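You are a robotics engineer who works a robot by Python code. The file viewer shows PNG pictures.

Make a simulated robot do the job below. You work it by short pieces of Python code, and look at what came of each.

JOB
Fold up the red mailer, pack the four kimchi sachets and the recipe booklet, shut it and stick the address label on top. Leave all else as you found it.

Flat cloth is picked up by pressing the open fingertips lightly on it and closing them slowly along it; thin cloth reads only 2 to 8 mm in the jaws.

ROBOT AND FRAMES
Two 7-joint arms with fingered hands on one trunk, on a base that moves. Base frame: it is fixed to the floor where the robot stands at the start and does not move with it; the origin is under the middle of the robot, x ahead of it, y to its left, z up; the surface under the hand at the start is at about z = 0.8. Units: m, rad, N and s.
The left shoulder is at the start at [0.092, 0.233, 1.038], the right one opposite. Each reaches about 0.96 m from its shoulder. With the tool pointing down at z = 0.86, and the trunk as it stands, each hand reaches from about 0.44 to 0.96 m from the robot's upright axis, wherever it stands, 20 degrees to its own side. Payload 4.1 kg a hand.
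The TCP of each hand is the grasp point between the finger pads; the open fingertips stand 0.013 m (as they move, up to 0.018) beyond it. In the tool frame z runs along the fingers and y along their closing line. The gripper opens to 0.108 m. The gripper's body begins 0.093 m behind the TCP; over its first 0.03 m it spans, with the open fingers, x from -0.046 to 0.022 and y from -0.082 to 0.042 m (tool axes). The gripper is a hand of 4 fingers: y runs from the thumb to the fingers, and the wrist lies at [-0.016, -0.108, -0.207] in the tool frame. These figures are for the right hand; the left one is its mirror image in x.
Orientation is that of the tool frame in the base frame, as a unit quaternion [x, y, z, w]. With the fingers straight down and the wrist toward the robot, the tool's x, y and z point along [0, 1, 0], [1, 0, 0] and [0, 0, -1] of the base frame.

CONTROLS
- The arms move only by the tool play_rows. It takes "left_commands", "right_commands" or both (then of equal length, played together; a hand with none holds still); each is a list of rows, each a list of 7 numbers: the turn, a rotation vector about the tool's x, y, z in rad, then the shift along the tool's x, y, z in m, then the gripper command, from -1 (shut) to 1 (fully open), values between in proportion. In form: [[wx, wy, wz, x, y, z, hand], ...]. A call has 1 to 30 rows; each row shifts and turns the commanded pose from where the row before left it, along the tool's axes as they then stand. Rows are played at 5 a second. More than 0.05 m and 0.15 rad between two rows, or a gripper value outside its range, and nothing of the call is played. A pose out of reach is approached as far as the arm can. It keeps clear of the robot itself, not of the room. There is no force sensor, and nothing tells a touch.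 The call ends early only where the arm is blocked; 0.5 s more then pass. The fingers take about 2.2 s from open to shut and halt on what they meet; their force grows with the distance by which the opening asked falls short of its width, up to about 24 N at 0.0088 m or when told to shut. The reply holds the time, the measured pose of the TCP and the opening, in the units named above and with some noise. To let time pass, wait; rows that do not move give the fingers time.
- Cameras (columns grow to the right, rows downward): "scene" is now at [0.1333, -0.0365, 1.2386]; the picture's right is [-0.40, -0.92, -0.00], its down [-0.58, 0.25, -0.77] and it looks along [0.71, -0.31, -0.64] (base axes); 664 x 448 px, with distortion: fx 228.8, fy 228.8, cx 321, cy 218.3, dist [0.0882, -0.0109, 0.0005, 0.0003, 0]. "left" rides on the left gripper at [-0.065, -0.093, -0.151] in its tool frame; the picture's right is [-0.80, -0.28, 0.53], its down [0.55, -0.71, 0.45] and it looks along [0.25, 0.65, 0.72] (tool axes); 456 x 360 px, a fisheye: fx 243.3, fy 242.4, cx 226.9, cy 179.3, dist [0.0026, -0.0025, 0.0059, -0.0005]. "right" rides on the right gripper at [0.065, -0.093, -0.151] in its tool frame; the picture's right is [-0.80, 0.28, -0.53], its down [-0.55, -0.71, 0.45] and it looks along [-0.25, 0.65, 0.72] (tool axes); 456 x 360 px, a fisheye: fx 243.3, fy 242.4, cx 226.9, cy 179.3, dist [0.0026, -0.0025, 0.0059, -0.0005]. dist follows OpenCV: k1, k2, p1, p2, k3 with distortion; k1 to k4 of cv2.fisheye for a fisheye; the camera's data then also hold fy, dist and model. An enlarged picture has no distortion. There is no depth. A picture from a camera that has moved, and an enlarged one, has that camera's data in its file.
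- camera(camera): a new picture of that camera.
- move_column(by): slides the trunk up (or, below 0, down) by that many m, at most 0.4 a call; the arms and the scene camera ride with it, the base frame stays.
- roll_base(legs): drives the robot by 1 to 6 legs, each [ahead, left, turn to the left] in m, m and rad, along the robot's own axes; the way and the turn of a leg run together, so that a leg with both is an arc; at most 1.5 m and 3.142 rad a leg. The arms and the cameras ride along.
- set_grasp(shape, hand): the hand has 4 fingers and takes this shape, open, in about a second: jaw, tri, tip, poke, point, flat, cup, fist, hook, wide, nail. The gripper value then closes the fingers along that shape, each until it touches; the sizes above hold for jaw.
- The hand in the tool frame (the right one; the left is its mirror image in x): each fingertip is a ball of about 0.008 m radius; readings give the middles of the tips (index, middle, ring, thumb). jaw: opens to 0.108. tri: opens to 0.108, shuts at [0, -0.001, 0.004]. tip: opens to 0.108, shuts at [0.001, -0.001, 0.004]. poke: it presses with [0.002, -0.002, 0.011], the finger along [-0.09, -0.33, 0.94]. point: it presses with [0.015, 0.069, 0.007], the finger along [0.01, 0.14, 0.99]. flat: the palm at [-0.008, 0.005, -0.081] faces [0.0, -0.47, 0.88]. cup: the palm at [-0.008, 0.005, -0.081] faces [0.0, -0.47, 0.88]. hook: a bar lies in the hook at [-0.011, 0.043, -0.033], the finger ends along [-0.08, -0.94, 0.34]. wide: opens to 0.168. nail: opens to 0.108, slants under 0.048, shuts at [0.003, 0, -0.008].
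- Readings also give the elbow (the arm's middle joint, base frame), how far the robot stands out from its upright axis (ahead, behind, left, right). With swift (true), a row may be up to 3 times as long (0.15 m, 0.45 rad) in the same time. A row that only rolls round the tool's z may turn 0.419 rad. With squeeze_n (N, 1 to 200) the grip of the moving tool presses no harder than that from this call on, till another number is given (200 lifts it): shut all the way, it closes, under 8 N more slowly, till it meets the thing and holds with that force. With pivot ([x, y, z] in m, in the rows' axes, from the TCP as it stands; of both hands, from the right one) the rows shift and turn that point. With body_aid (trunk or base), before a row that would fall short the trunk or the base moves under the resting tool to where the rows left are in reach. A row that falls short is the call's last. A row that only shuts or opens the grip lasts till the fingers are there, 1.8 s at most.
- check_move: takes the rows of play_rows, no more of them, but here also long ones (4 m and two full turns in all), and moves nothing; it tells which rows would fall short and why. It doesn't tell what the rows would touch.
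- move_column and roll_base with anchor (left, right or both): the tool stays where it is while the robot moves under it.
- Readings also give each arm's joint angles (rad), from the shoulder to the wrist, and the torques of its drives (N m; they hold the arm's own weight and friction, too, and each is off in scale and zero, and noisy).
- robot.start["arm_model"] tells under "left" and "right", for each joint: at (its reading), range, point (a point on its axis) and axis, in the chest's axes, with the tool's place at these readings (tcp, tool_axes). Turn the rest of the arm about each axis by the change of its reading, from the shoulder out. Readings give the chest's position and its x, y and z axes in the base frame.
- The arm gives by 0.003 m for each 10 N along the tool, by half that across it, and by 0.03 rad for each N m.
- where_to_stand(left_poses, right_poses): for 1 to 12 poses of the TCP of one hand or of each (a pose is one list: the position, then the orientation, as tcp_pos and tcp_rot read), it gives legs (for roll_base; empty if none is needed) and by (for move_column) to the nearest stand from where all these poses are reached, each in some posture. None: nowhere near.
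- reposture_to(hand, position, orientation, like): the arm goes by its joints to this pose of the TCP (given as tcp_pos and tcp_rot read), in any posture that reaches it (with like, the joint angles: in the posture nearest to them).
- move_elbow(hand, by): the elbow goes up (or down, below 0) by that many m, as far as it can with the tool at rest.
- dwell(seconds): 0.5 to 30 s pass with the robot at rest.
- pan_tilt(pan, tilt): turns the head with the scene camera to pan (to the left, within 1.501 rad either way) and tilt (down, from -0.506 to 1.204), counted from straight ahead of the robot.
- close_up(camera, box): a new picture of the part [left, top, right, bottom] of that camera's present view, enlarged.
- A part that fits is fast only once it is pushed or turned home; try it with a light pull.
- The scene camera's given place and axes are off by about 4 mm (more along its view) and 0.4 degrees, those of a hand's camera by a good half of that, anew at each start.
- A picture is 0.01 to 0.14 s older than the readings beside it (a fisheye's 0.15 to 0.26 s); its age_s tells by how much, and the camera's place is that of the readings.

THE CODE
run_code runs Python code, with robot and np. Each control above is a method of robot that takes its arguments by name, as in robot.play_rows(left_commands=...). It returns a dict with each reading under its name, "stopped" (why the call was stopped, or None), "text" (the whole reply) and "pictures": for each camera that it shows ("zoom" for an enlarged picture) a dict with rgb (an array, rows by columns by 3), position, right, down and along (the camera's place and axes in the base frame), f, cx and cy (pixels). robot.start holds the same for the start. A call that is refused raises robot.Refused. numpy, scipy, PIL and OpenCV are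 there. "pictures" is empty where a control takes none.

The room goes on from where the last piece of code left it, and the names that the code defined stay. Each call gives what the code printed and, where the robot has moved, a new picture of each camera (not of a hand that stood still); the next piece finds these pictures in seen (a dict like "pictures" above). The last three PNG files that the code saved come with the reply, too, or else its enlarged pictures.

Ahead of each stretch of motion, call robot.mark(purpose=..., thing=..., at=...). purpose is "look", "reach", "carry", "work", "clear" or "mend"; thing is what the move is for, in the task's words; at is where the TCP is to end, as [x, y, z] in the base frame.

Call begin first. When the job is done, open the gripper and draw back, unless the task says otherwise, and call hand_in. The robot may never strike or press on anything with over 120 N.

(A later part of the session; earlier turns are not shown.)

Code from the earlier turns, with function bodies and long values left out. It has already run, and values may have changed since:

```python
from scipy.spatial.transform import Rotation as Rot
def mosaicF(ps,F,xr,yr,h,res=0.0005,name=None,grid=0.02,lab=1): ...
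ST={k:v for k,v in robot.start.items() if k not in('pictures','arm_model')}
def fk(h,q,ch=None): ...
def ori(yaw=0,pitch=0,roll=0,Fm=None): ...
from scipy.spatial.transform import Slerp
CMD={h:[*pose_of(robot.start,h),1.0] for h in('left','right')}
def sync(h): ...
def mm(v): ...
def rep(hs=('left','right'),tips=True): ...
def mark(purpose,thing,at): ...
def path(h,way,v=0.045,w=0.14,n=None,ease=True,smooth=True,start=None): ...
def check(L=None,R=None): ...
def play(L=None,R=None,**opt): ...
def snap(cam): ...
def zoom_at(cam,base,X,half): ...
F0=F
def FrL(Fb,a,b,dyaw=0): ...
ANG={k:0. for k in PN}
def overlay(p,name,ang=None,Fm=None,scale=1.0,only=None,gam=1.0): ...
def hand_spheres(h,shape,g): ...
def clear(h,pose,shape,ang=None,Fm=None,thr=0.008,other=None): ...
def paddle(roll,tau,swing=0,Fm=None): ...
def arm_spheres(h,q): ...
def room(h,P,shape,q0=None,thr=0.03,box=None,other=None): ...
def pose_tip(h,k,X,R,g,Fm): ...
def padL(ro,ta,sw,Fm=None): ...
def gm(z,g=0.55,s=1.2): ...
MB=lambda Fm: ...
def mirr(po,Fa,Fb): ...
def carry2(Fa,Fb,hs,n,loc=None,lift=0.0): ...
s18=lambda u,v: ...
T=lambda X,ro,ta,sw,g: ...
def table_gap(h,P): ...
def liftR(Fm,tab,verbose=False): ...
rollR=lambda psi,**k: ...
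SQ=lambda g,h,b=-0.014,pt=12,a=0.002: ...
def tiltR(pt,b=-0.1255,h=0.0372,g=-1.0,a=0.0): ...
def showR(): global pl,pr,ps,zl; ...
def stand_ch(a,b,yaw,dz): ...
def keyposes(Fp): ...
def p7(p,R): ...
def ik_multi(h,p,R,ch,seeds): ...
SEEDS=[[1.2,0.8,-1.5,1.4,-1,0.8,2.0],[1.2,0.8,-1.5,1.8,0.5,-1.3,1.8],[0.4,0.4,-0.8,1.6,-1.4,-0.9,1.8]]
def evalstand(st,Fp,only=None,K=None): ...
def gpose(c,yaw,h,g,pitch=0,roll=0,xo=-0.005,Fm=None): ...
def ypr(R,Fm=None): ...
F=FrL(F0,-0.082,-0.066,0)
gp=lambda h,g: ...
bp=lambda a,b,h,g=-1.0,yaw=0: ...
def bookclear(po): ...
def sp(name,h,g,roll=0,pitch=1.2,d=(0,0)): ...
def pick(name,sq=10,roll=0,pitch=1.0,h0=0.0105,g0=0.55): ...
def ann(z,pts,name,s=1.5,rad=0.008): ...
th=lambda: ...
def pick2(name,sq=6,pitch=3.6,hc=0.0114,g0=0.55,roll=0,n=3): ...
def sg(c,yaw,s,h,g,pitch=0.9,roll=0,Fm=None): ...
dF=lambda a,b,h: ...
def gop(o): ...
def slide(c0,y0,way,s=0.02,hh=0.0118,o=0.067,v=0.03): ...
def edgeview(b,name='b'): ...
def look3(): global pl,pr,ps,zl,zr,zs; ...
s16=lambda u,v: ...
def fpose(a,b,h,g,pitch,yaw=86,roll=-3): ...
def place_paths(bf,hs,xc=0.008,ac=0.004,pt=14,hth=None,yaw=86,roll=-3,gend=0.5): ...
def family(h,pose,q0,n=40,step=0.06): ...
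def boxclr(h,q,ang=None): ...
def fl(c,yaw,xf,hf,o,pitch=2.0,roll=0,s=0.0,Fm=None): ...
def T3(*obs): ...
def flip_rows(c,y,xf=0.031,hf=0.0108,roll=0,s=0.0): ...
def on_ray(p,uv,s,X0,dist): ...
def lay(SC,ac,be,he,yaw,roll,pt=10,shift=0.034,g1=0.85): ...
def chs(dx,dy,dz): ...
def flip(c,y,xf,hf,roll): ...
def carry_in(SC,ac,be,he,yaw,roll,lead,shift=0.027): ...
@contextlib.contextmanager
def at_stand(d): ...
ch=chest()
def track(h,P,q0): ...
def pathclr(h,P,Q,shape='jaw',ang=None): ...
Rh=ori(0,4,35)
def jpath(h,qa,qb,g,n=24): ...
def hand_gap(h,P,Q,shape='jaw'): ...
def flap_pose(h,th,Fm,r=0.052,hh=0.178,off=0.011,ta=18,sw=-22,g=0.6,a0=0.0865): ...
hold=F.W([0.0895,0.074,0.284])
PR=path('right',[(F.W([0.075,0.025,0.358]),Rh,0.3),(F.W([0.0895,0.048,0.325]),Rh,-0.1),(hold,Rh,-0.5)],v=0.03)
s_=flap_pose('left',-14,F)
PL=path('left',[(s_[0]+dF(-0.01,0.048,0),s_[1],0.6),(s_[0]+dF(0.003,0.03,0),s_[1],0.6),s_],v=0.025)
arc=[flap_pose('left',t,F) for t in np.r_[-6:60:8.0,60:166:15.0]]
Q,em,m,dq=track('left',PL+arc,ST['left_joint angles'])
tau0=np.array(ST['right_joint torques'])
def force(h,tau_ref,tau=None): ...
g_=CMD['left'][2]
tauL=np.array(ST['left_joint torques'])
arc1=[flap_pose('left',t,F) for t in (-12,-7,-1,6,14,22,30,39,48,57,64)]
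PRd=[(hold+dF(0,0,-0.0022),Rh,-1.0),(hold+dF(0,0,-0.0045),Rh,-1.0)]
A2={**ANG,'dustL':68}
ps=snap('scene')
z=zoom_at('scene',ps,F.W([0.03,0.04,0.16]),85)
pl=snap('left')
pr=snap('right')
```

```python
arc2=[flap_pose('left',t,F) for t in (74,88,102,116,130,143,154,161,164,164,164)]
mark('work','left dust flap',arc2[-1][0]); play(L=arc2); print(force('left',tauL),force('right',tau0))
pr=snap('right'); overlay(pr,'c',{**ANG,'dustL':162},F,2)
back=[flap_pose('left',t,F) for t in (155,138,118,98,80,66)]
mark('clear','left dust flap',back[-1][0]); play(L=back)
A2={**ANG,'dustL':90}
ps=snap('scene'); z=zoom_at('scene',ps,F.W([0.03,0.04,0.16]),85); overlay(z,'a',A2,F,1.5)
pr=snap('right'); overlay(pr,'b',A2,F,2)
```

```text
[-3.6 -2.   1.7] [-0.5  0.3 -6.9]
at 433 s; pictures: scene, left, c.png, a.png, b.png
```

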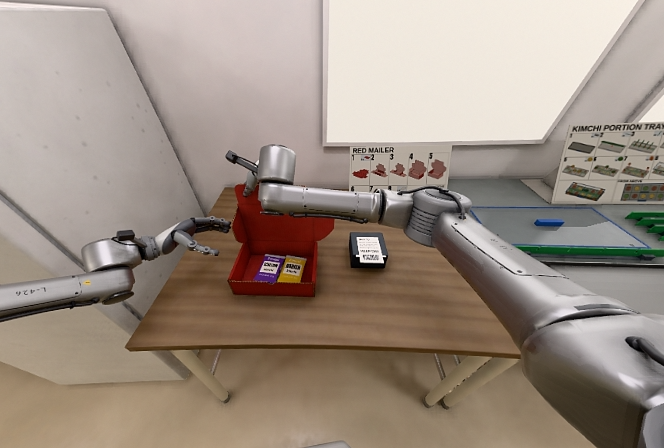

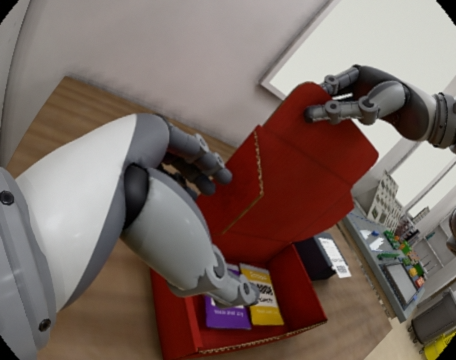

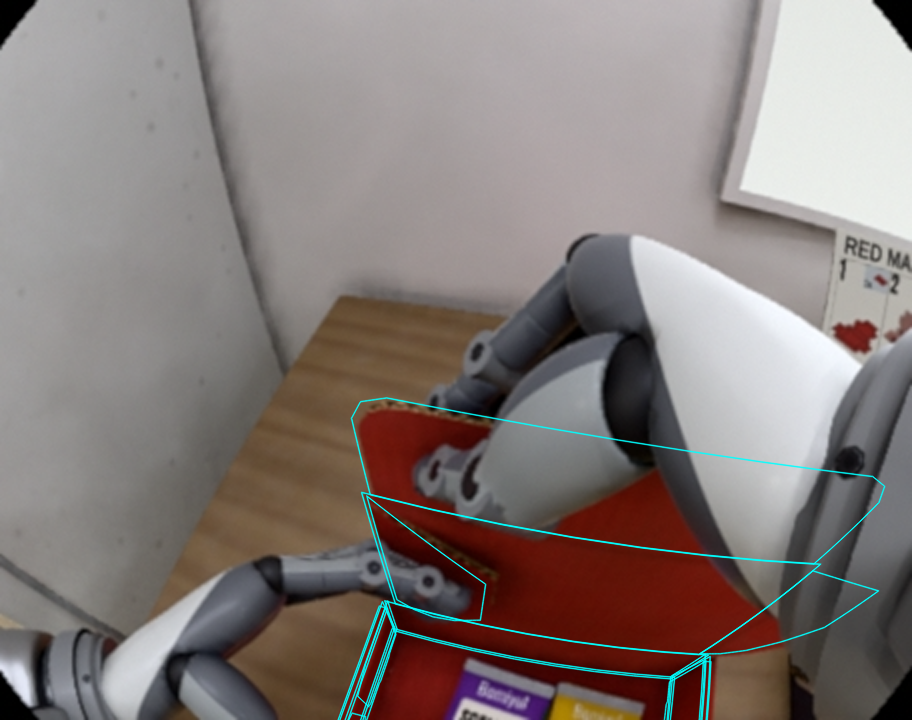

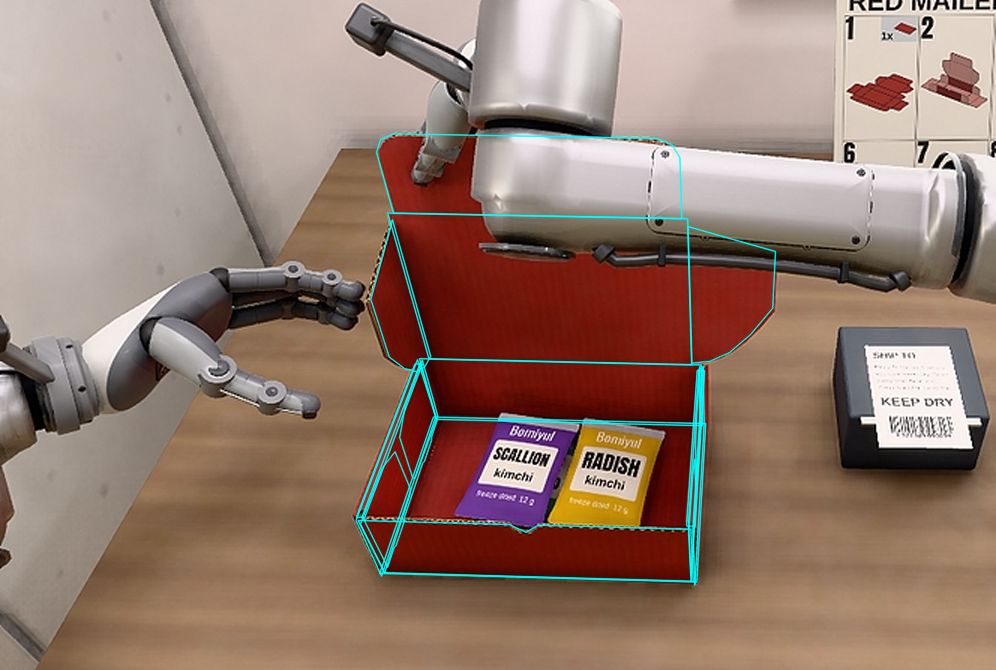

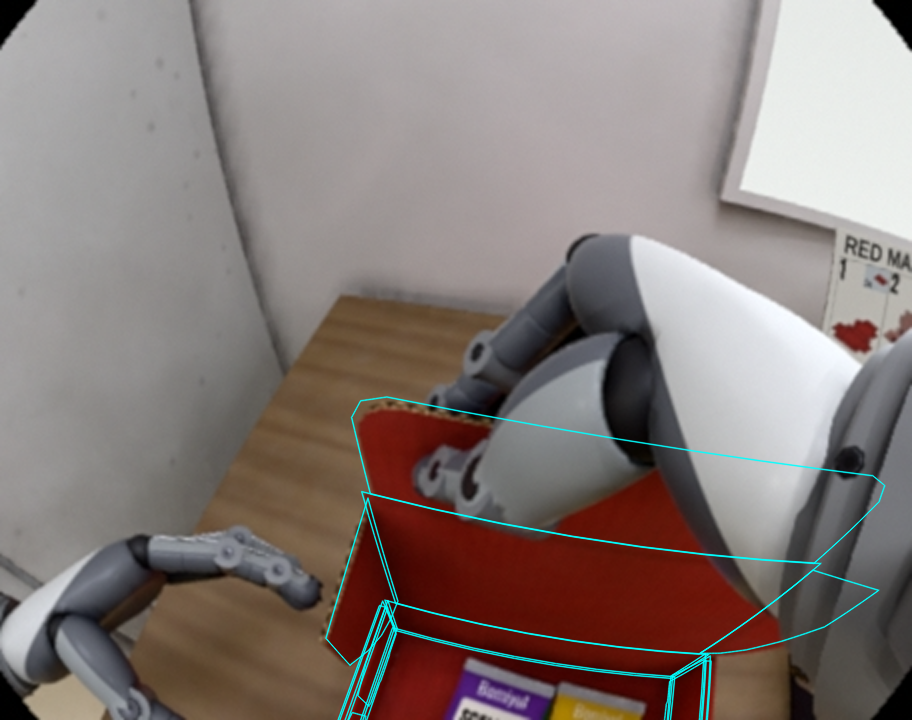

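```python
ANG['dustL']=90
def orb(p,roll=0,yaw=0,Fm=None):
    "tool down, rolled, then pitched about the crease axis"
    Fm=Fm or F; return Fm.R@Rot.from_euler('y',-p,degrees=True).as_matrix()@Fm.R.T@ori(yaw,0,roll,Fm)
def gap2(PL,QL,PR,QR):
    n=max(len(PL),len(PR)); best=(9,)
    for i in range(n):
        S=[]
        for h,P,Q in(('left',PL,QL),('right',PR,QR)):
            j=min(i,len(P)-1); C,r,tag=arm_spheres(h,Q[j]); Ch,rh,t_=hand_spheres(h,'jaw',P[j][2]); S.append((np.r_[C,P[j][0]+Ch@P[j][1].T],np.r_[r,rh],tag+t_))
        D=np.linalg.norm(S[0][0][:,None]-S[1][0],axis=-1)-S[0][1][:,None]-S[1][1]; a_,b_=np.unravel_index(D.argmin(),D.shape)
        if D[a_,b_]<best[0]: best=(round(float(D[a_,b_]),3),S[0][2][a_],S[1][2][b_],i)
    return best
qL=np.array(ST['left_joint angles']); qR=np.array(ST['right_joint angles'])
CR=np.array([0.0885,0.2395])
def pinch_pose(p,roll,b=-0.055,t=0.013,lost=20,g=-1.0):
    psi=np.radians(max(0,p-lost)); return (F.W([CR[0]-t*np.sin(psi),b,CR[1]+t*np.cos(psi)])-orb(p,roll)@np.array([0,-0.0033,0.0035]),orb(p,roll),g)
for roll in (0,-15,-30):
    pL=CMD['left'][0]; fin=pinch_pose(0,roll,g=-0.4)
    sl=Slerp([0,1],Rot.from_matrix([CMD['left'][1],fin[1]]))
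    way=[(pL+dF(0.03,0.045,0.05),sl(0.2).as_matrix(),0.7),(F.W([0.075,0.15,0.30]),sl(0.55).as_matrix(),0.7),(F.W([0.088,0.02,0.305]),sl(0.95).as_matrix(),0.3),(fin[0]+dF(0,0.012,0.025),fin[1],-0.1),fin]
    PL=path('left',way,v=0.04); QL,em,m,dq=track('left',PL,qL); print(roll,len(PL),'%.4f %.2f %.2f'%(em,m,dq),QL[-1].round(2),pathclr('left',PL,QL))
    P3=[pinch_pose(p,roll) for p in np.arange(8,86,7.0)]; Q3,em,m,dq=track('left',P3,QL[-1]); print('    %.4f %.2f %.2f'%(em,m,dq),Q3[-1].round(2),F.L(fk('left',Q3[-1])[2][3]).round(2),boxclr('left',Q3[-1],{'tuck':65}),clear('left',P3[-1],'jaw',ang={'tuck':65},thr=0.012))
s_=flap_pose('right',-16,F); sl=Slerp([0,1],Rot.from_matrix([Rh,s_[1]]))
wayR=[(hold+dF(0,-0.015,0.012),Rh,0.0),(F.W([0.086,-0.06,0.295]),sl(0.2).as_matrix(),0.6),(F.W([0.07,-0.165,0.24]),sl(0.75).as_matrix(),0.6),s_]
PR=path('right',wayR,v=0.04,start=(hold,Rh,-0.3)); QR,em,m,dq=track('right',PR,qR); print(len(PR),'%.4f %.2f %.2f'%(em,m,dq),QR[-1].round(2),pathclr('right',PR,QR))
arcR=[flap_pose('right',t,F) for t in np.r_[-8:64:8.0,74:166:15.0]]; QA,em,m,dq=track('right',arcR,QR[-1]); print('%.4f %.2f %.2f'%(em,m,dq),QA[-1].round(2)); room('right',arcR,'jaw',q0=QR[-1],thr=0.05)
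print(gap2(PL,QL,PR,QR))
```

```text
0 12 0.0770 0.03 0.30 [ 2.07  0.58 -2.54  1.55 -0.1  -0.02  2.97] (0.015, 'ringtip', 'tuck', 11)
    0.0719 0.03 0.48 [ 1.44  0.42 -2.3   1.56 -0.6  -1.96  2.57] [-0.18  0.17  0.42] (0.01, 'drum', 'front') ['thumbtip-lid 4', 'thumbtip-tuck -4']
-15 11 0.0002 0.03 0.24 [ 2.09  0.61 -2.48  1.74  0.52 -0.2   2.51] (0.015, 'thumb', 'tuck', 10)
    0.0002 0.22 0.22 [ 1.39  0.55 -2.22  1.51 -0.9  -1.73  2.71] [-0.2   0.22  0.41] (0.004, 'drum', 'front') ['thumbtip-lid 5', 'thumbtip-tuck -4']
-30 11 0.0001 0.27 0.18 [ 1.85  0.8  -2.23  1.71  0.31 -0.15  2.57] (0.002, 'palm', 'tuck', 10)
    0.0001 0.12 0.18 [ 1.02  0.72 -1.59  1.39 -1.56 -1.18  2.88] [-0.27  0.3   0.32] (0.006, 'drum', 'rimL') ['thumbtip-lid 5', 'thumbtip-tuck -3']
9 0.0001 0.49 0.18 [ 0.44  0.77 -0.78  1.88  0.29 -0.32  1.95] (0.008, 'index', 'dustR', 8)
0.0002 0.45 0.04 [ 0.4   0.53 -0.79  1.94  0.1  -0.53  1.95]
right rows 16 ik err 0.0002 q [ 0.4   0.53 -0.79  1.94  0.1  -0.53  1.95] {}
(0.097, 'indextip', 'indextip', 10)
at 433 s; pictures: none, as the robot has not moved
```

```python
for roll in (0,-15):
  for p in (0,40,78):
    po=pinch_pose(p,roll); q,e,_,m=ik_multi('left',po[0],po[1],ch,SEEDS); print('roll',roll,'pitch',p)
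    for qq in family('left',po,q,step=0.15)[::4]:
        print('    ',qq.round(1),'elbow',F.L(fk('left',qq)[2][3]).round(2),boxclr('left',qq,{'tuck':max(0,p-20)}))
res=[]
for roll in (0,-12):
  fin=pinch_pose(0,roll,g=-0.4)
  for p1 in (0,20,35,50):
    for p2 in (0,15,30):
      way=[(pL+dF(0.03,0.045,0.05),orb(p1*0.6,-58),0.7),(F.W([0.075,0.15,0.30]),orb(p1,-35),0.7),(F.W([0.088,0.02,0.305]),orb(p2,roll-4),0.3),(fin[0]+dF(0,0.012,0.025),orb(p2*0.3,roll),-0.1),fin]
      PL=path('left',way,v=0.04); QL,em,m,dq=track('left',PL,qL)
      P3=[pinch_pose(p,roll) for p in np.arange(8,79,7.0)]; Q3,em3,m3,dq3=track('left',P3,QL[-1])
      print(roll,p1,p2,len(PL),'%.4f %.2f %.2f'%(em,m,dq),QL[-1].round(1),pathclr('left',PL,QL),'| %.2f'%m3,Q3[-1].round(1),boxclr('left',Q3[-1],{'tuck':60}))
```

```text
2.   0.5 -2.5  2.   0.1 -1.3  2.8] elbow [-0.2   0.12  0.64] (0.149, 'wrist', 'tuck')
     [ 1.8  0.6 -2.3  2.  -0.  -1.3  2.5] elbow [-0.2   0.2   0.58] (0.149, 'wrist', 'tuck')
     [ 1.5  0.7 -1.9  2.  -0.1 -1.3  2.1] elbow [-0.21  0.26  0.49] (0.149, 'wrist', 'tuck')
     [ 1.2  0.7 -1.5  1.9 -0.2 -1.3  1.8] elbow [-0.24  0.28  0.38] (0.149, 'wrist', 'tuck')
     [ 0.9  0.6 -1.2  1.9 -0.3 -1.3  1.4] elbow [-0.27  0.26  0.28] (0.149, 'wrist', 'tuck')
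     [ 0.7  0.4 -0.9  1.9 -0.3 -1.2  1.1] elbow [-0.31  0.2   0.19] (0.149, 'wrist', 'tuck')
     [ 0.5  0.1 -0.6  1.9 -0.4 -1.1  0.7] elbow [-0.36  0.1   0.14] (0.149, 'wrist', 'tuck')
     [ 0.4 -0.3 -0.3  1.8 -0.5 -1.   0.3] elbow [-0.39 -0.02  0.13] (0.149, 'wrist', 'tuck')
roll 0 pitch 78
     [ 1.6  0.4 -2.5  1.7 -0.3 -2.   2.7] elbow [-0.17  0.14  0.47] (0.048, 'drum', 'front')
     [ 1.4  0.5 -2.2  1.6 -0.6 -1.8  2.5] elbow [-0.19  0.2   0.41] (0.033, 'drum', 'front')
     [ 1.2  0.6 -1.8  1.6 -0.9 -1.6  2.2] elbow [-0.23  0.25  0.34] (0.024, 'drum', 'front')
     [ 0.9  0.6 -1.4  1.6 -1.1 -1.3  2.1] elbow [-0.28  0.26  0.26] (0.018, 'drum', 'front')
     [ 0.6  0.5 -1.1  1.6 -1.4 -1.   2. ] elbow [-0.34  0.23  0.19] (0.015, 'drum', 'front')
     [ 0.4  0.3 -0.7  1.5 -1.6 -0.7  2. ] elbow [-0.39  0.18  0.13] (0.014, 'drum', 'front')
     [ 0.3  0.1 -0.4  1.6 -2.  -0.4  2.1] elbow [-0.43  0.11  0.1 ] (0.017, 'drum', 'front')
     [ 0.2 -0.  -0.3  1.6 -2.4 -0.2  2.3] elbow [-0.45  0.07  0.09] (0.028, 'drum', 'front')
     [ 0.2 -0.1 -0.2  1.7 -2.8 -0.1  2.7] elbow [-0.46  0.04  0.09] (0.047, 'drum', 'front')
roll -15 pitch 0
     [ 2.1  0.6 -2.5  1.7  0.4 -0.1  2.7] elbow [-0.23  0.16  0.68] (0.12, 'drum', 'tuck')
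     [ 2.1  0.6 -2.4  1.8  0.6 -0.2  2.4] elbow [-0.23  0.18  0.67] (0.123, 'wrist', 'tuck')
     [ 1.9  0.7 -2.2  1.8  0.9 -0.5  2. ] elbow [-0.23  0.22  0.63] (0.123, 'wrist', 'tuck')
     [ 1.7  0.8 -1.8  1.8  1.  -0.7  1.7] elbow [-0.23  0.26  0.56] (0.123, 'wrist', 'tuck')
     [ 1.4  0.8 -1.4  1.8  0.9 -1.   1.5] elbow [-0.23  0.28  0.47] (0.123, 'wrist', 'tuck')
     [ 1.2  0.7 -1.   1.8  0.8 -1.3  1.3] elbow [-0.23  0.27  0.37] (0.123, 'wrist', 'tuck')
     [ 1.   0.4 -0.7  1.8  0.7 -1.5  1. ] elbow [-0.24  0.21  0.29] (0.123, 'wrist', 'tuck')
     [ 0.9  0.1 -0.4  1.7  0.4 -1.7  0.7] elbow [-0.25  0.12  0.23] (0.123, 'wrist', 'tuck')
     [ 0.8 -0.1 -0.1  1.6  0.1 -1.7  0.4] elbow [-0.26  0.02  0.22] (0.123, 'wrist', 'tuck')
     [ 0.9 -0.4  0.2  1.6 -0.2 -1.7  0.1] elbow [-0.27 -0.06  0.24] (0.123, 'wrist', 'tuck')
roll -15 pitch 40
     [ 1.9  0.6 -2.5  1.9 -0.3 -1.1  3. ] elbow [-0.21  0.19  0.61] (0.124, 'drum', 'dustL')
     [ 1.6  0.8 -2.1  1.9 -0.3 -1.1  2.6] elbow [-0.22  0.27  0.53] (0.122, 'drum', 'dustL')
     [ 1.3  0.8 -1.8  1.9 -0.3 -1.   2.2] elbow [-0.25  0.31  0.45] (0.128, 'drum', 'dustL')
     [ 1.1  0.8 -1.4  1.9 -0.3 -1.   1.9] elbow [-0.28  0.32  0.35] (0.14, 'wrist', 'tuck')
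     [ 0.8  0.6 -1.   1.9 -0.2 -1.   1.5] elbow [-0.31  0.29  0.26] (0.14, 'wrist', 'tuck')
     [ 0.6  0.4 -0.7  1.9 -0.2 -0.9  1.1] elbow [-0.34  0.22  0.18] (0.14, 'wrist', 'tuck')
     [ 0.5  0.1 -0.5  1.9 -0.1 -1.   0.6] elbow [-0.37  0.12  0.13] (0.14, 'wrist', 'tuck')
     [ 0.4 -0.2 -0.2  1.9 -0.1 -1.   0.2] elbow [-0.39  0.01  0.13] (0.14, 'wrist', 'tuck')
roll -15 pitch 78
     [ 1.6  0.4 -2.5  1.6 -0.6 -1.8  2.9] elbow [-0.18  0.17  0.48] (0.043, 'drum', 'front')
     [ 1.4  0.6 -2.2  1.6 -0.8 -1.7  2.7] elbow [-0.2   0.23  0.43] (0.031, 'drum', 'front')
     [ 1.2  0.7 -1.9  1.6 -1.1 -1.4  2.5] elbow [-0.24  0.28  0.37] (0.022, 'drum', 'front')
     [ 0.9  0.7 -1.5  1.6 -1.3 -1.1  2.4] elbow [-0.29  0.29  0.29] (0.016, 'drum', 'front')
     [ 0.7  0.6 -1.1  1.6 -1.5 -0.9  2.4] elbow [-0.34  0.28  0.22] (0.014, 'drum', 'front')
     [ 0.5  0.4 -0.7  1.6 -1.8 -0.6  2.4] elbow [-0.39  0.23  0.16] (0.015, 'drum', 'front')
     [ 0.4  0.3 -0.5  1.6 -2.2 -0.3  2.6] elbow [-0.42  0.18  0.12] (0.024, 'drum', 'front')
     [ 0.3  0.2 -0.3  1.6 -2.6 -0.2  2.9] elbow [-0.43  0.16  0.11] (0.043, 'drum', 'front')
0 0 0 12 0.0770 0.03 0.33 [ 2.1  0.6 -2.5  1.6 -0.1 -0.   3. ] (0.015, 'ringtip', 'tuck', 11) | 0.03 [ 1.6  0.4 -2.5  1.7 -0.3 -2.   2.7] (0.049, 'drum', 'front')
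0 0 15 13 0.0001 0.03 0.30 [ 2.2  0.4 -2.5  1.8  1.  -0.3  2.1] (0.015, 'ringtip', 'tuck', 12) | 0.03 [ 1.6  0.4 -2.5  1.7 -0.3 -2.   2.7] (0.049, 'drum', 'front')
0 0 30 15 0.0001 0.11 0.26 [ 2.2  0.5 -2.5  1.8  1.  -0.4  2. ] (0.015, 'ringtip', 'tuck', 14) | 0.05 [ 1.6  0.4 -2.5  1.7 -0.4 -2.   2.7] (0.047, 'drum', 'front')
0 20 0 14 0.0001 0.58 0.21 [ 1.9  0.7 -2.   1.8  1.1 -0.8  1.7] (0.015, 'ringtip', 'tuck', 13) | 0.19 [ 1.4  0.5 -2.2  1.6 -0.6 -1.8  2.5] (0.033, 'drum', 'front')
0 20 15 13 0.0001 0.53 0.22 [ 1.7  0.7 -1.7  1.8  1.  -1.   1.5] (0.015, 'ringtip', 'tuck', 12) | 0.33 [ 1.2  0.6 -1.9  1.6 -0.8 -1.7  2.3] (0.026, 'drum', 'front')
0 20 30 15 0.0002 0.48 0.23 [ 1.5  0.7 -1.5  1.8  0.9 -1.2  1.4] (0.015, 'ringtip', 'tuck', 14) | 0.47 [ 1.1  0.6 -1.7  1.6 -1.  -1.5  2.2] (0.022, 'drum', 'front')
0 35 0 16 0.0001 0.55 0.26 [ 1.3  0.6 -1.2  1.8  0.8 -1.4  1.3] (0.015, 'ringtip', 'tuck', 15) | 0.57 [ 0.9  0.6 -1.5  1.6 -1.1 -1.4  2.1] (0.019, 'drum', 'front')
0 35 15 15 0.0002 0.51 0.25 [ 1.3  0.6 -1.1  1.7  0.8 -1.4  1.2] (0.015, 'ringtip', 'tuck', 14) | 0.58 [ 0.8  0.6 -1.4  1.6 -1.2 -1.3  2.1] (0.017, 'drum', 'front')
0 35 30 16 0.0002 0.46 0.25 [ 1.2  0.5 -1.   1.7  0.7 -1.5  1.1] (0.015, 'ringtip', 'tuck', 15) | 0.51 [ 0.7  0.5 -1.2  1.6 -1.3 -1.2  2. ] (0.016, 'drum', 'front')
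0 50 0 19 0.0002 0.42 0.29 [ 1.1  0.5 -0.9  1.7  0.7 -1.6  1.1] (0.015, 'ringtip', 'tuck', 18) | 0.50 [ 0.7  0.5 -1.2  1.6 -1.3 -1.1  2. ] (0.015, 'drum', 'front')
0 50 15 17 0.0002 0.37 0.30 [ 1.1  0.4 -0.8  1.7  0.6 -1.6  1. ] (0.015, 'ringtip', 'tuck', 16) | 0.43 [ 0.6  0.4 -1.   1.6 -1.4 -1.   2. ] (0.015, 'drum', 'front')
0 50 30 18 0.0002 0.29 0.27 [ 1.   0.3 -0.7  1.7  0.4 -1.7  0.8] (0.015, 'ringtip', 'tuck', 17) | 0.37 [ 0.5  0.3 -0.8  1.6 -1.5 -0.8  1.9] (0.014, 'drum', 'front')
-12 0 0 12 0.0001 0.03 0.47 [ 2.1  0.6 -2.5  1.8  0.7 -0.3  2.3] (0.015, 'thumb', 'tuck', 11) | 0.26 [ 1.4  0.6 -2.2  1.6 -0.8 -1.7  2.7] (0.031, 'drum', 'front')
-12 0 15 12 0.0001 0.04 0.21 [ 2.1  0.6 -2.5  1.7  0.6 -0.2  2.5] (0.015, 'thumb', 'tuck', 11) | 0.18 [ 1.5  0.5 -2.3  1.6 -0.7 -1.7  2.7] (0.034, 'drum', 'front')
-12 0 30 14 0.0002 0.26 0.25 [ 2.   0.7 -2.3  1.8  0.9 -0.4  2.1] (0.015, 'thumb', 'tuck', 13) | 0.38 [ 1.3  0.6 -2.1  1.6 -0.9 -1.6  2.6] (0.027, 'drum', 'front')
-12 20 0 13 0.0001 0.55 0.21 [ 1.8  0.8 -2.   1.8  1.  -0.6  1.8] (0.015, 'thumb', 'tuck', 12) | 0.52 [ 1.2  0.7 -1.9  1.6 -1.  -1.5  2.5] (0.022, 'drum', 'front')
-12 20 15 12 0.0001 0.54 0.21 [ 1.6  0.8 -1.7  1.8  1.  -0.8  1.6] (0.015, 'thumb', 'tuck', 11) | 0.57 [ 1.   0.7 -1.6  1.6 -1.1 -1.3  2.4] (0.019, 'drum', 'front')
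-12 20 30 14 0.0001 0.51 0.23 [ 1.5  0.8 -1.5  1.8  0.9 -1.   1.5] (0.015, 'thumb', 'tuck', 13) | 0.57 [ 0.9  0.7 -1.4  1.6 -1.3 -1.2  2.3] (0.016, 'drum', 'front')
-12 35 0 15 0.0001 0.57 0.27 [ 1.3  0.7 -1.2  1.8  0.9 -1.2  1.3] (0.015, 'thumb', 'tuck', 14) | 0.57 [ 0.7  0.6 -1.2  1.6 -1.4 -0.9  2.3] (0.014, 'drum', 'front')
-12 35 15 14 0.0002 0.53 0.25 [ 1.2  0.7 -1.1  1.8  0.8 -1.3  1.3] (0.015, 'thumb', 'tuck', 13) | 0.57 [ 0.6  0.5 -1.   1.6 -1.5 -0.8  2.3] (0.013, 'drum', 'front')
-12 35 30 15 0.0002 0.50 0.26 [ 1.1  0.6 -0.9  1.8  0.8 -1.4  1.2] (0.015, 'thumb', 'tuck', 14) | 0.57 [ 0.5  0.5 -0.8  1.6 -1.6 -0.7  2.3] (0.013, 'drum', 'front')
-12 50 0 18 0.0001 0.54 0.30 [ 1.1  0.5 -0.9  1.8  0.7 -1.4  1.1] (0.015, 'thumb', 'tuck', 17) | 0.58 [ 0.5  0.4 -0.7  1.6 -1.7 -0.6  2.3] (0.014, 'drum', 'front')
-12 50 15 17 0.0002 0.52 0.27 [ 1.   0.5 -0.8  1.8  0.7 -1.5  1.1] (0.015, 'thumb', 'tuck', 16) | 0.58 [ 0.4  0.3 -0.6  1.6 -1.9 -0.5  2.3] (0.016, 'drum', 'front')
-12 50 30 17 0.0002 0.43 0.29 [ 1.   0.4 -0.6  1.7  0.6 -1.6  0.9] (0.015, 'thumb', 'tuck', 16) | 0.03 [ 0.2 -0.4 -0.   1.6 -1.1  0.3  0.8] (0.028, 'drum', 'front')
at 433 s; pictures: none, as the robot has not moved
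```

```python
roll=-8; fin=pinch_pose(0,roll,g=-0.35)
way=[(pL+dF(0.03,0.045,0.05),orb(13,-58),0.7),(F.W([0.075,0.15,0.30]),orb(22,-35),0.7),(F.W([0.086,0.02,0.305]),orb(12,roll-4),0.3),(fin[0]+dF(0,0.012,0.025),orb(4,roll),-0.05),fin]
PL=path('left',way,v=0.04); QL,em,m,dq=track('left',PL,qL); print(len(PL),em,m,pathclr('left',PL,QL))
PR=path('right',wayR,v=0.035,start=(hold,Rh,-0.2)); QR,em,m,dq=track('right',PR,qR); print(len(PR),em,m,pathclr('right',PR[:-1],QR),gap2(PL,QL,PR,QR))
mark('clear','mailer lid',hold)
play(R=[(hold+dF(0,0,-0.001),Rh,-1.0),(hold+dF(0,0,-0.001),Rh,-0.2)]); print(ST['right_opening'])
r=check(L=PL,R=PR)
if 'every row' in r['text'] and ST['right_opening']>0.02:
    mark('reach','mailer lid and right dust flap',s_[0]); play(L=PL,R=PR); rep(tips=False)
ps=snap('scene'); z=zoom_at('scene',ps,F.W([0.03,-0.04,0.16]),85); overlay(z,'a',ANG,F,1.5)
pl=snap('left'); overlay(pl,'b',ANG,F,2)
pr=snap('right'); overlay(pr,'c',ANG,F,2)
```

```text
13 5.2957773976982176e-05 0.5398153182115564 (0.015, 'thumb', 'tuck', 12)
10 3.9987577897918445e-05 0.48835115188786427 (0.014, 'indextip', 'dustR', 8) (0.094, 'indextip', 'indextip', 12)
0.0438
check: every row is in reach
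left fingertips at the last pose, as now bent (base frame): [[0.727, -0.207, 1.052], [0.73, -0.189, 1.05], [0.733, -0.17, 1.05], [0.628, -0.177, 1.051]]
right fingertips at the last pose, as now bent (base frame): [[0.659, -0.29, 0.998], [0.659, -0.295, 0.981], [0.658, -0.305, 0.965], [0.601, -0.283, 0.987]]
left tcp [ 94.5 -54.1 254.7] meas-cmd [ 2.7  0.5 -1.3] rot err [ 0.     0.005 -0.002] open 0.0352 jaw
   q [ 1.6   0.77 -1.63  1.81  0.98 -0.95  1.55] tau [23.52, 5.43, 9.27, -0.39, -1.28, 0.24, 0.06] elbow [-0.22  0.26  0.53]
right tcp [  60.2 -163.   190. ] meas-cmd [ 0.1 -0.   1.8] rot err [-0.006 -0.005 -0.003] open 0.0867 jaw
   q [ 0.43  0.75 -0.75  1.91  0.31 -0.37  1.9 ] tau [16.53, 8.26, 9.95, 7.94, -0.98, 0.77, -0.12] elbow [-0.29 -0.6   0.2 ]
t 438.7
at 439 s; pictures: scene, right, left, a.png, b.png, c.png
```

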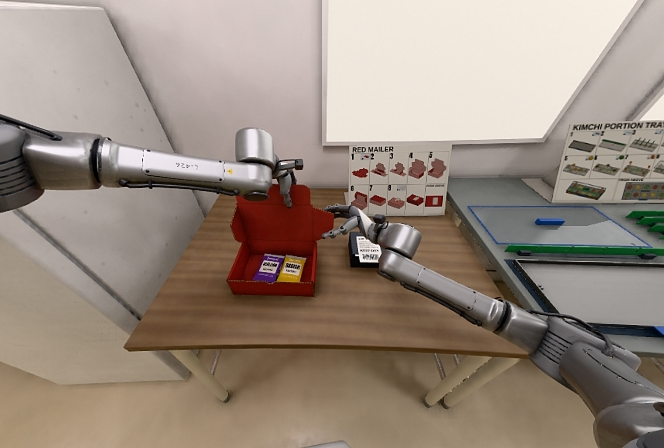

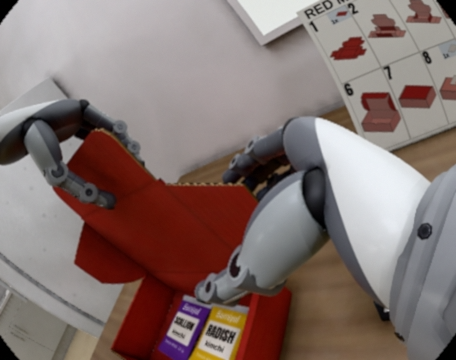

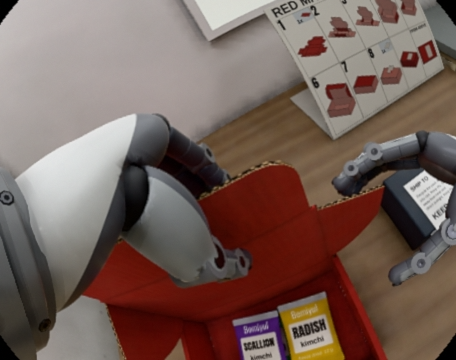

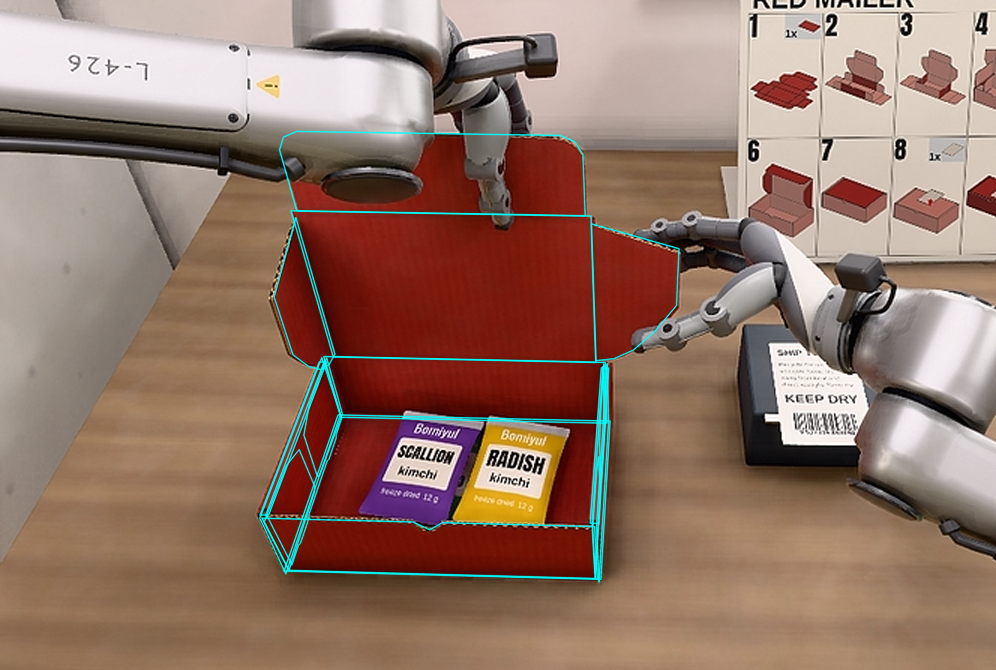

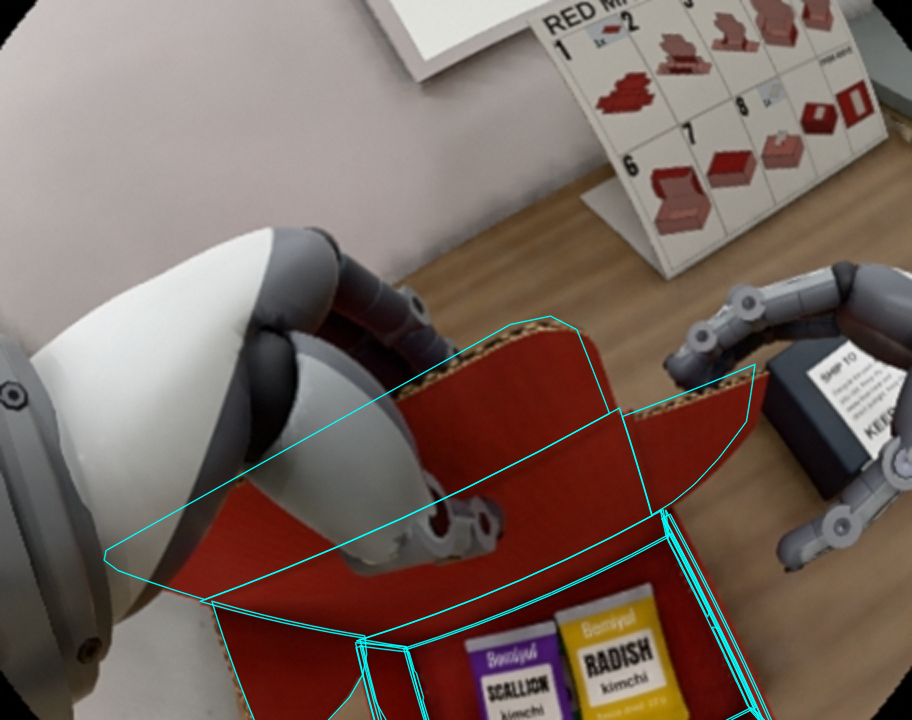

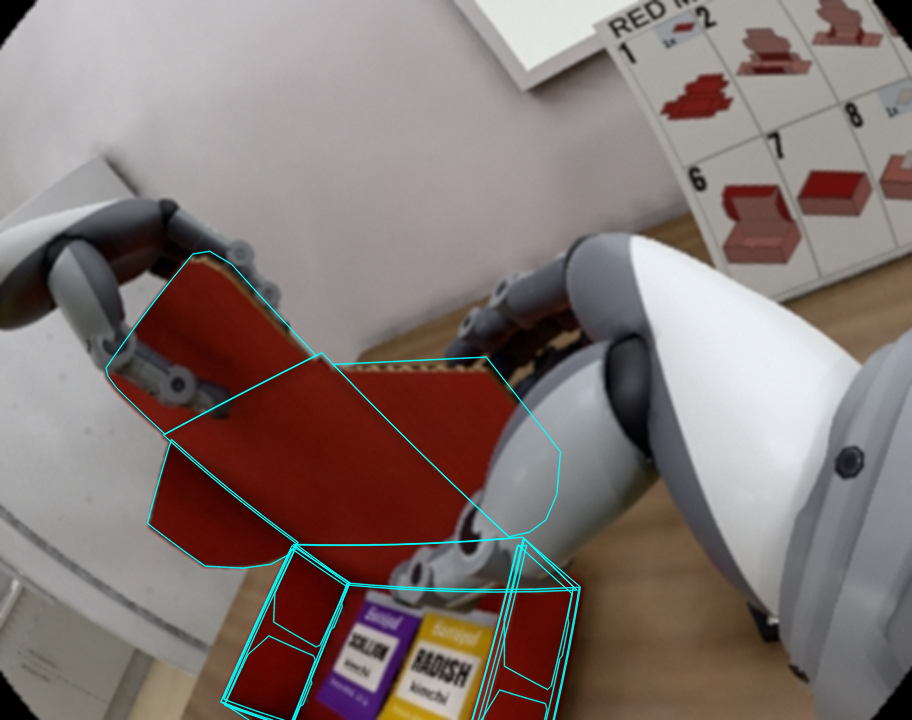

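```python
F=FrL(F0,-0.082,-0.0675,0); ANG['lid']=1.8; CR=np.array([0.0872,0.2395])
for h in('left','right'): g_=CMD[h][2]; sync(h); CMD[h][2]=g_
tauL=np.array(ST['left_joint torques']); tauR=np.array(ST['right_joint torques'])
BP=-0.053; pin=pinch_pose(0,roll,b=BP)
mark('reach','mailer lid',pin[0]); play(L=[(pin[0],pin[1],-0.6),pin,pin],squeeze_n=200); print(ST['left_opening'],mm(ST['left_fingertips']).tolist())
if ST['left_opening']>0.004: play(L=[pin]); print(ST['left_opening'])
arc1=[flap_pose('right',t,F) for t in (-13,-8,-2,5,13,22,30,39,48,57,64)]
PLd=[(pin[0]+dF(0,0,-0.0022),pin[1],-1.0),(pin[0]+dF(0,0,-0.0045),pin[1],-1.0)]
mark('work','right dust flap',arc1[-1][0]); play(R=arc1,L=PLd); rep(tips=False); print(force('left',tauL),mm(ST['left_fingertips']).tolist())
A2={**ANG,'dustR':66}
ps=snap('scene'); z=zoom_at('scene',ps,F.W([0.03,-0.04,0.16]),85); overlay(z,'a',A2,F,1.5)
pl=snap('left'); overlay(pl,'b',A2,F,2)
```

```text
0.0 [[-10.8, 3.0, 3.2], [10.5, 3.8, 4.0], [28.6, 4.4, -0.4], [-0.7, -9.2, 3.2]]
left tcp [ 89.5 -53.8 254.2] meas-cmd [-1.  -1.3  2.7] rot err [-0.    -0.004  0.004] open 0.0000 jaw
   q [ 1.6   0.78 -1.63  1.82  0.97 -0.95  1.56] tau [20.19, 3.99, 7.24, -0.01, -0.7, 0.02, 0.24] elbow [-0.22  0.26  0.53]
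right tcp [  -4.  -150.7  188.7] meas-cmd [ 2.7 -2.   0.5] rot err [0.    0.005 0.004] open 0.0859 jaw
   q [ 0.3   0.71 -0.73  2.07  0.18 -0.46  1.93] tau [13.37, 5.65, 6.89, 10.02, -0.88, 1.33, -0.29] elbow [-0.34 -0.6   0.18]
t 443.6
[ 1.1 -1.  -5.8] [[-9.4, 3.8, 2.9], [7.3, 3.8, 4.1], [28.6, 4.4, -0.4], [-0.7, -9.2, 3.2]]
at 444 s; pictures: scene, right, left, a.png, b.png
```

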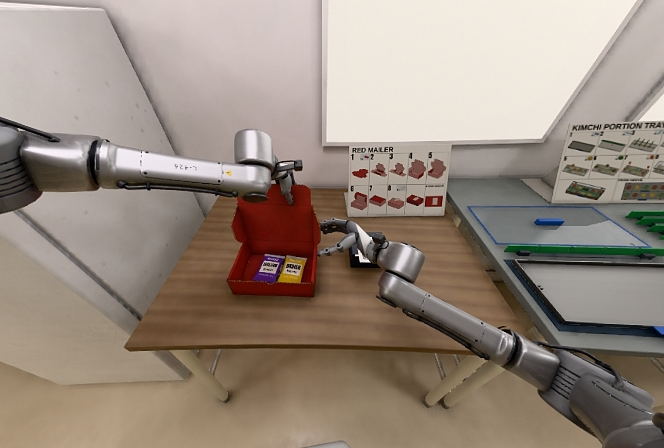

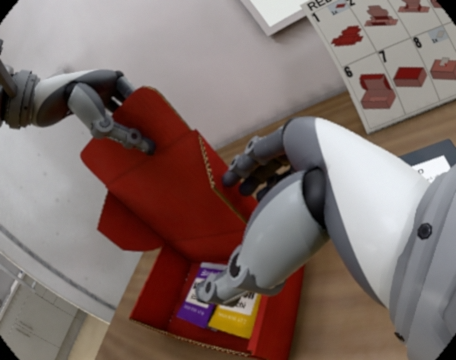

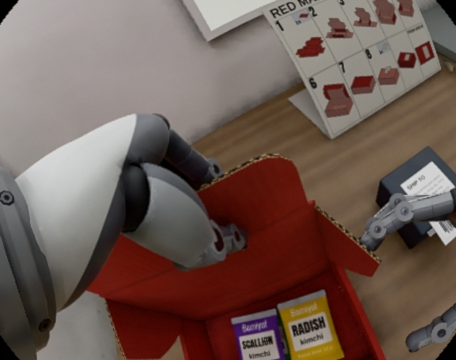

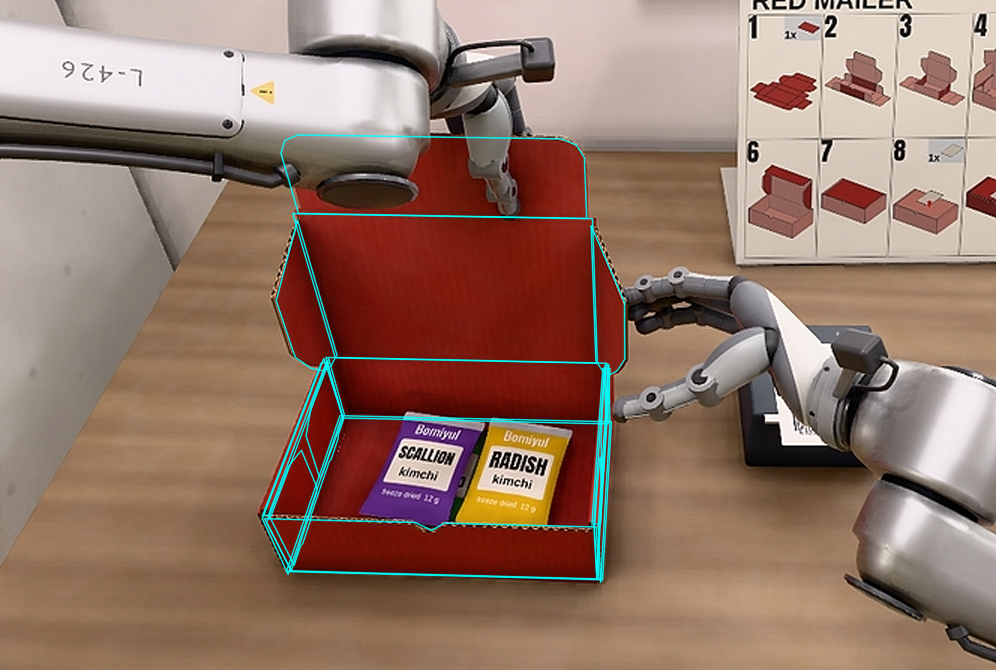

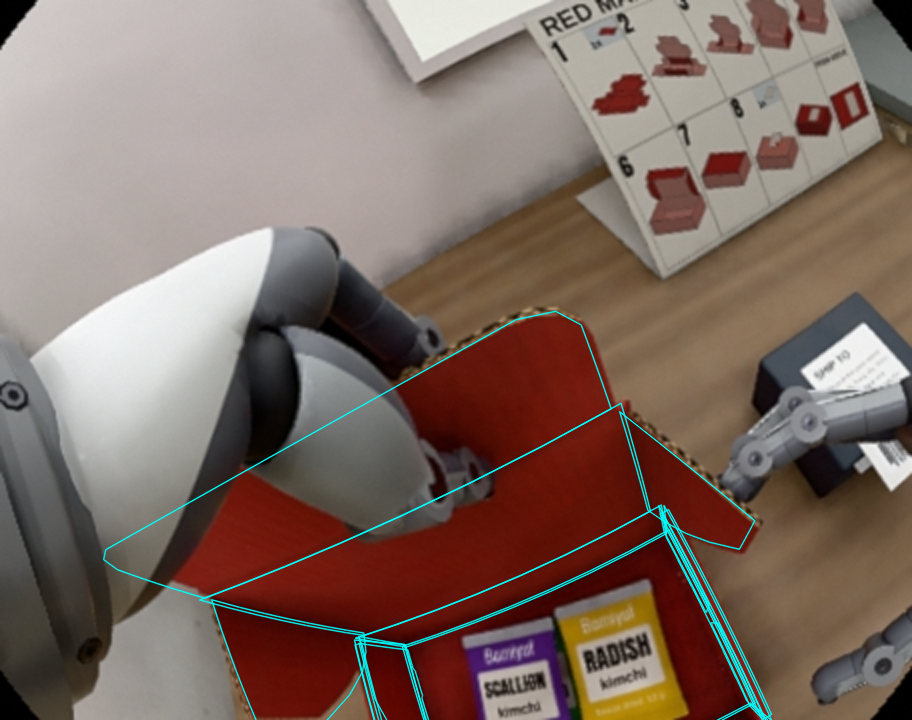

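```python
arc2=[flap_pose('right',t,F) for t in (74,88,102,116,130,142,152,159,162,162,162)]
print(clear('right',arc2[-1],'jaw',ang={'dustR':163},thr=0.012,other=(tuple(CMD['left']),'jaw')))
mark('work','right dust flap',arc2[-1][0]); play(R=arc2)
pl=snap('left'); overlay(pl,'c',{**ANG,'dustR':165},F,2)
back=[flap_pose('right',t,F) for t in (154,138,118,98,80,66)]
mark('clear','right dust flap',back[-1][0]); play(R=back); rep(tips=False)
A2={**ANG,'dustR':90}
ps=snap('scene'); z=zoom_at('scene',ps,F.W([0.03,-0.04,0.16]),85); overlay(z,'a',A2,F,1.5)
pl=snap('left'); overlay(pl,'b',A2,F,2)
```

```text
['mid-lid 9', 'mid-dustR -1']
left tcp [ 89.7 -53.5 254. ] meas-cmd [-0.8 -1.   2.5] rot err [-0.    -0.004  0.004] open 0.0000 jaw
   q [ 1.6   0.78 -1.63  1.82  0.97 -0.95  1.56] tau [20.54, 3.46, 7.3, 0.94, -0.74, -0.09, 0.17] elbow [-0.22  0.26  0.53]
right tcp [  -7.6 -145.9  186.9] meas-cmd [ 0.2  1.3 -1.3] rot err [0.005 0.002 0.004] open 0.0878 jaw
   q [ 0.3   0.71 -0.74  2.07  0.17 -0.46  1.94] tau [14.33, 6.61, 8.38, 8.55, -1.04, 0.74, -0.16] elbow [-0.34 -0.6   0.18]
t 448.1
at 448 s; pictures: scene, right, c.png, a.png, b.png
```

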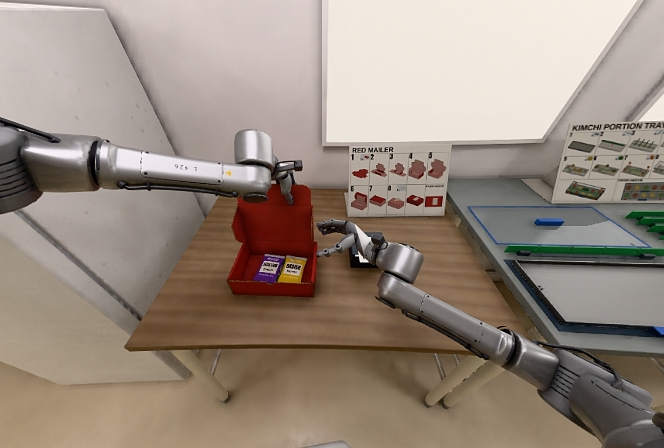

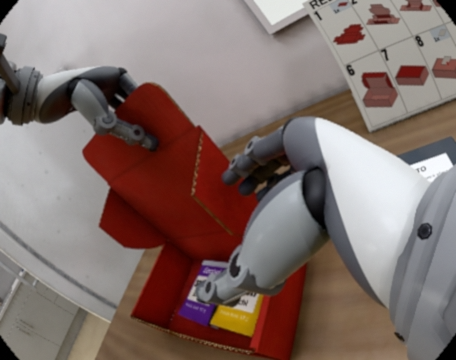

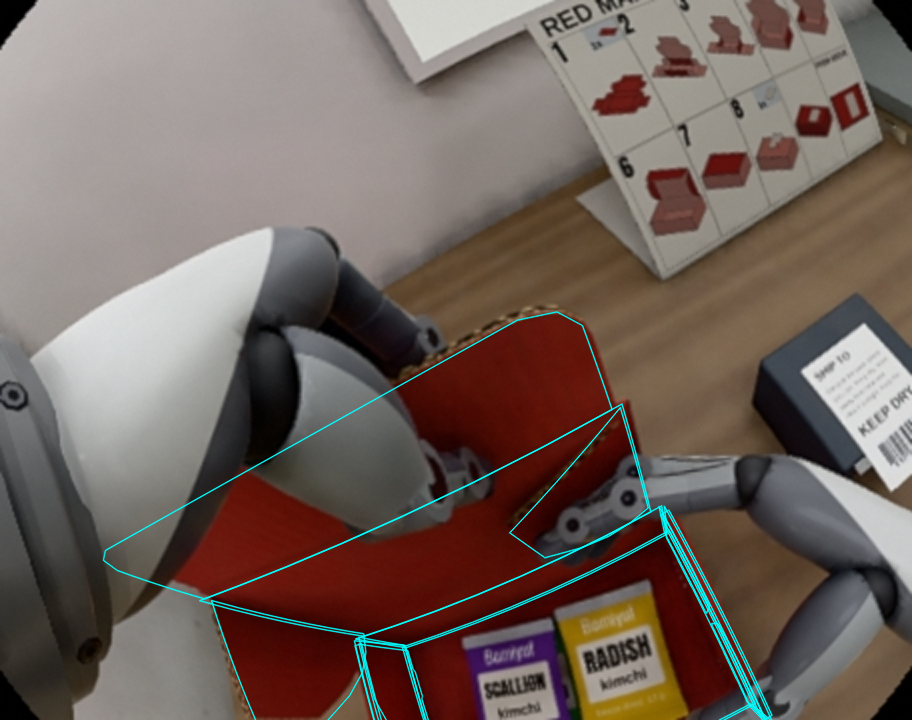

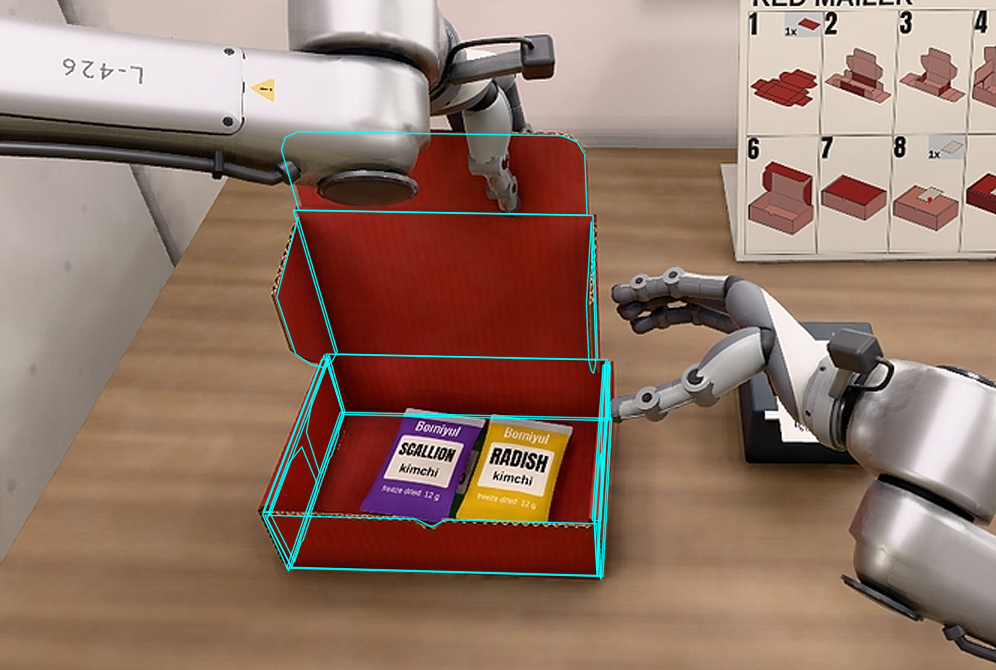

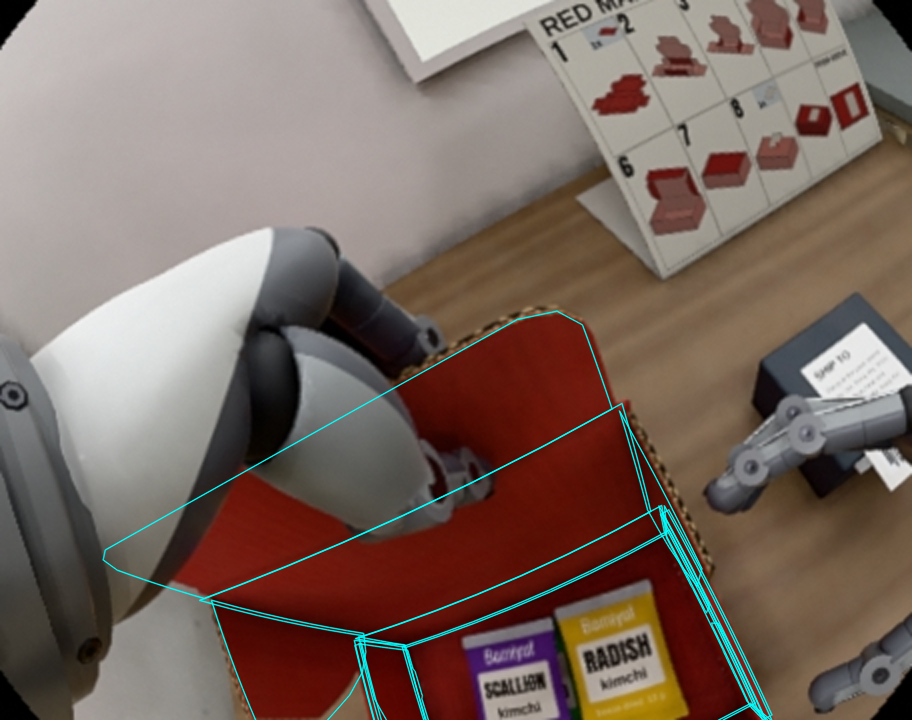

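```python
ANG['dustR']=89
pr=snap('right')
zl=zoom_at('left',pl,F.W([0.02,-0.12,0.08]),70); zr=zoom_at('right',pr,F.W([-0.04,-0.10,0.08]),90); zs=zoom_at('scene',ps,F.W([0.0,-0.0,0.08]),45)
mosaicF([zs],F,(-0.11,0.11),(-0.16,0.16),0.0815,0.0003,'a',0.01)
mosaicF([zl],F,(-0.11,0.11),(-0.16,0.0),0.0815,0.0003,'b',0.01)
mosaicF([pr],F,(-0.11,0.11),(-0.16,0.16),0.0815,0.0003,'c',0.01)
```

```text
at 448 s; pictures: a.png, b.png, c.png
```

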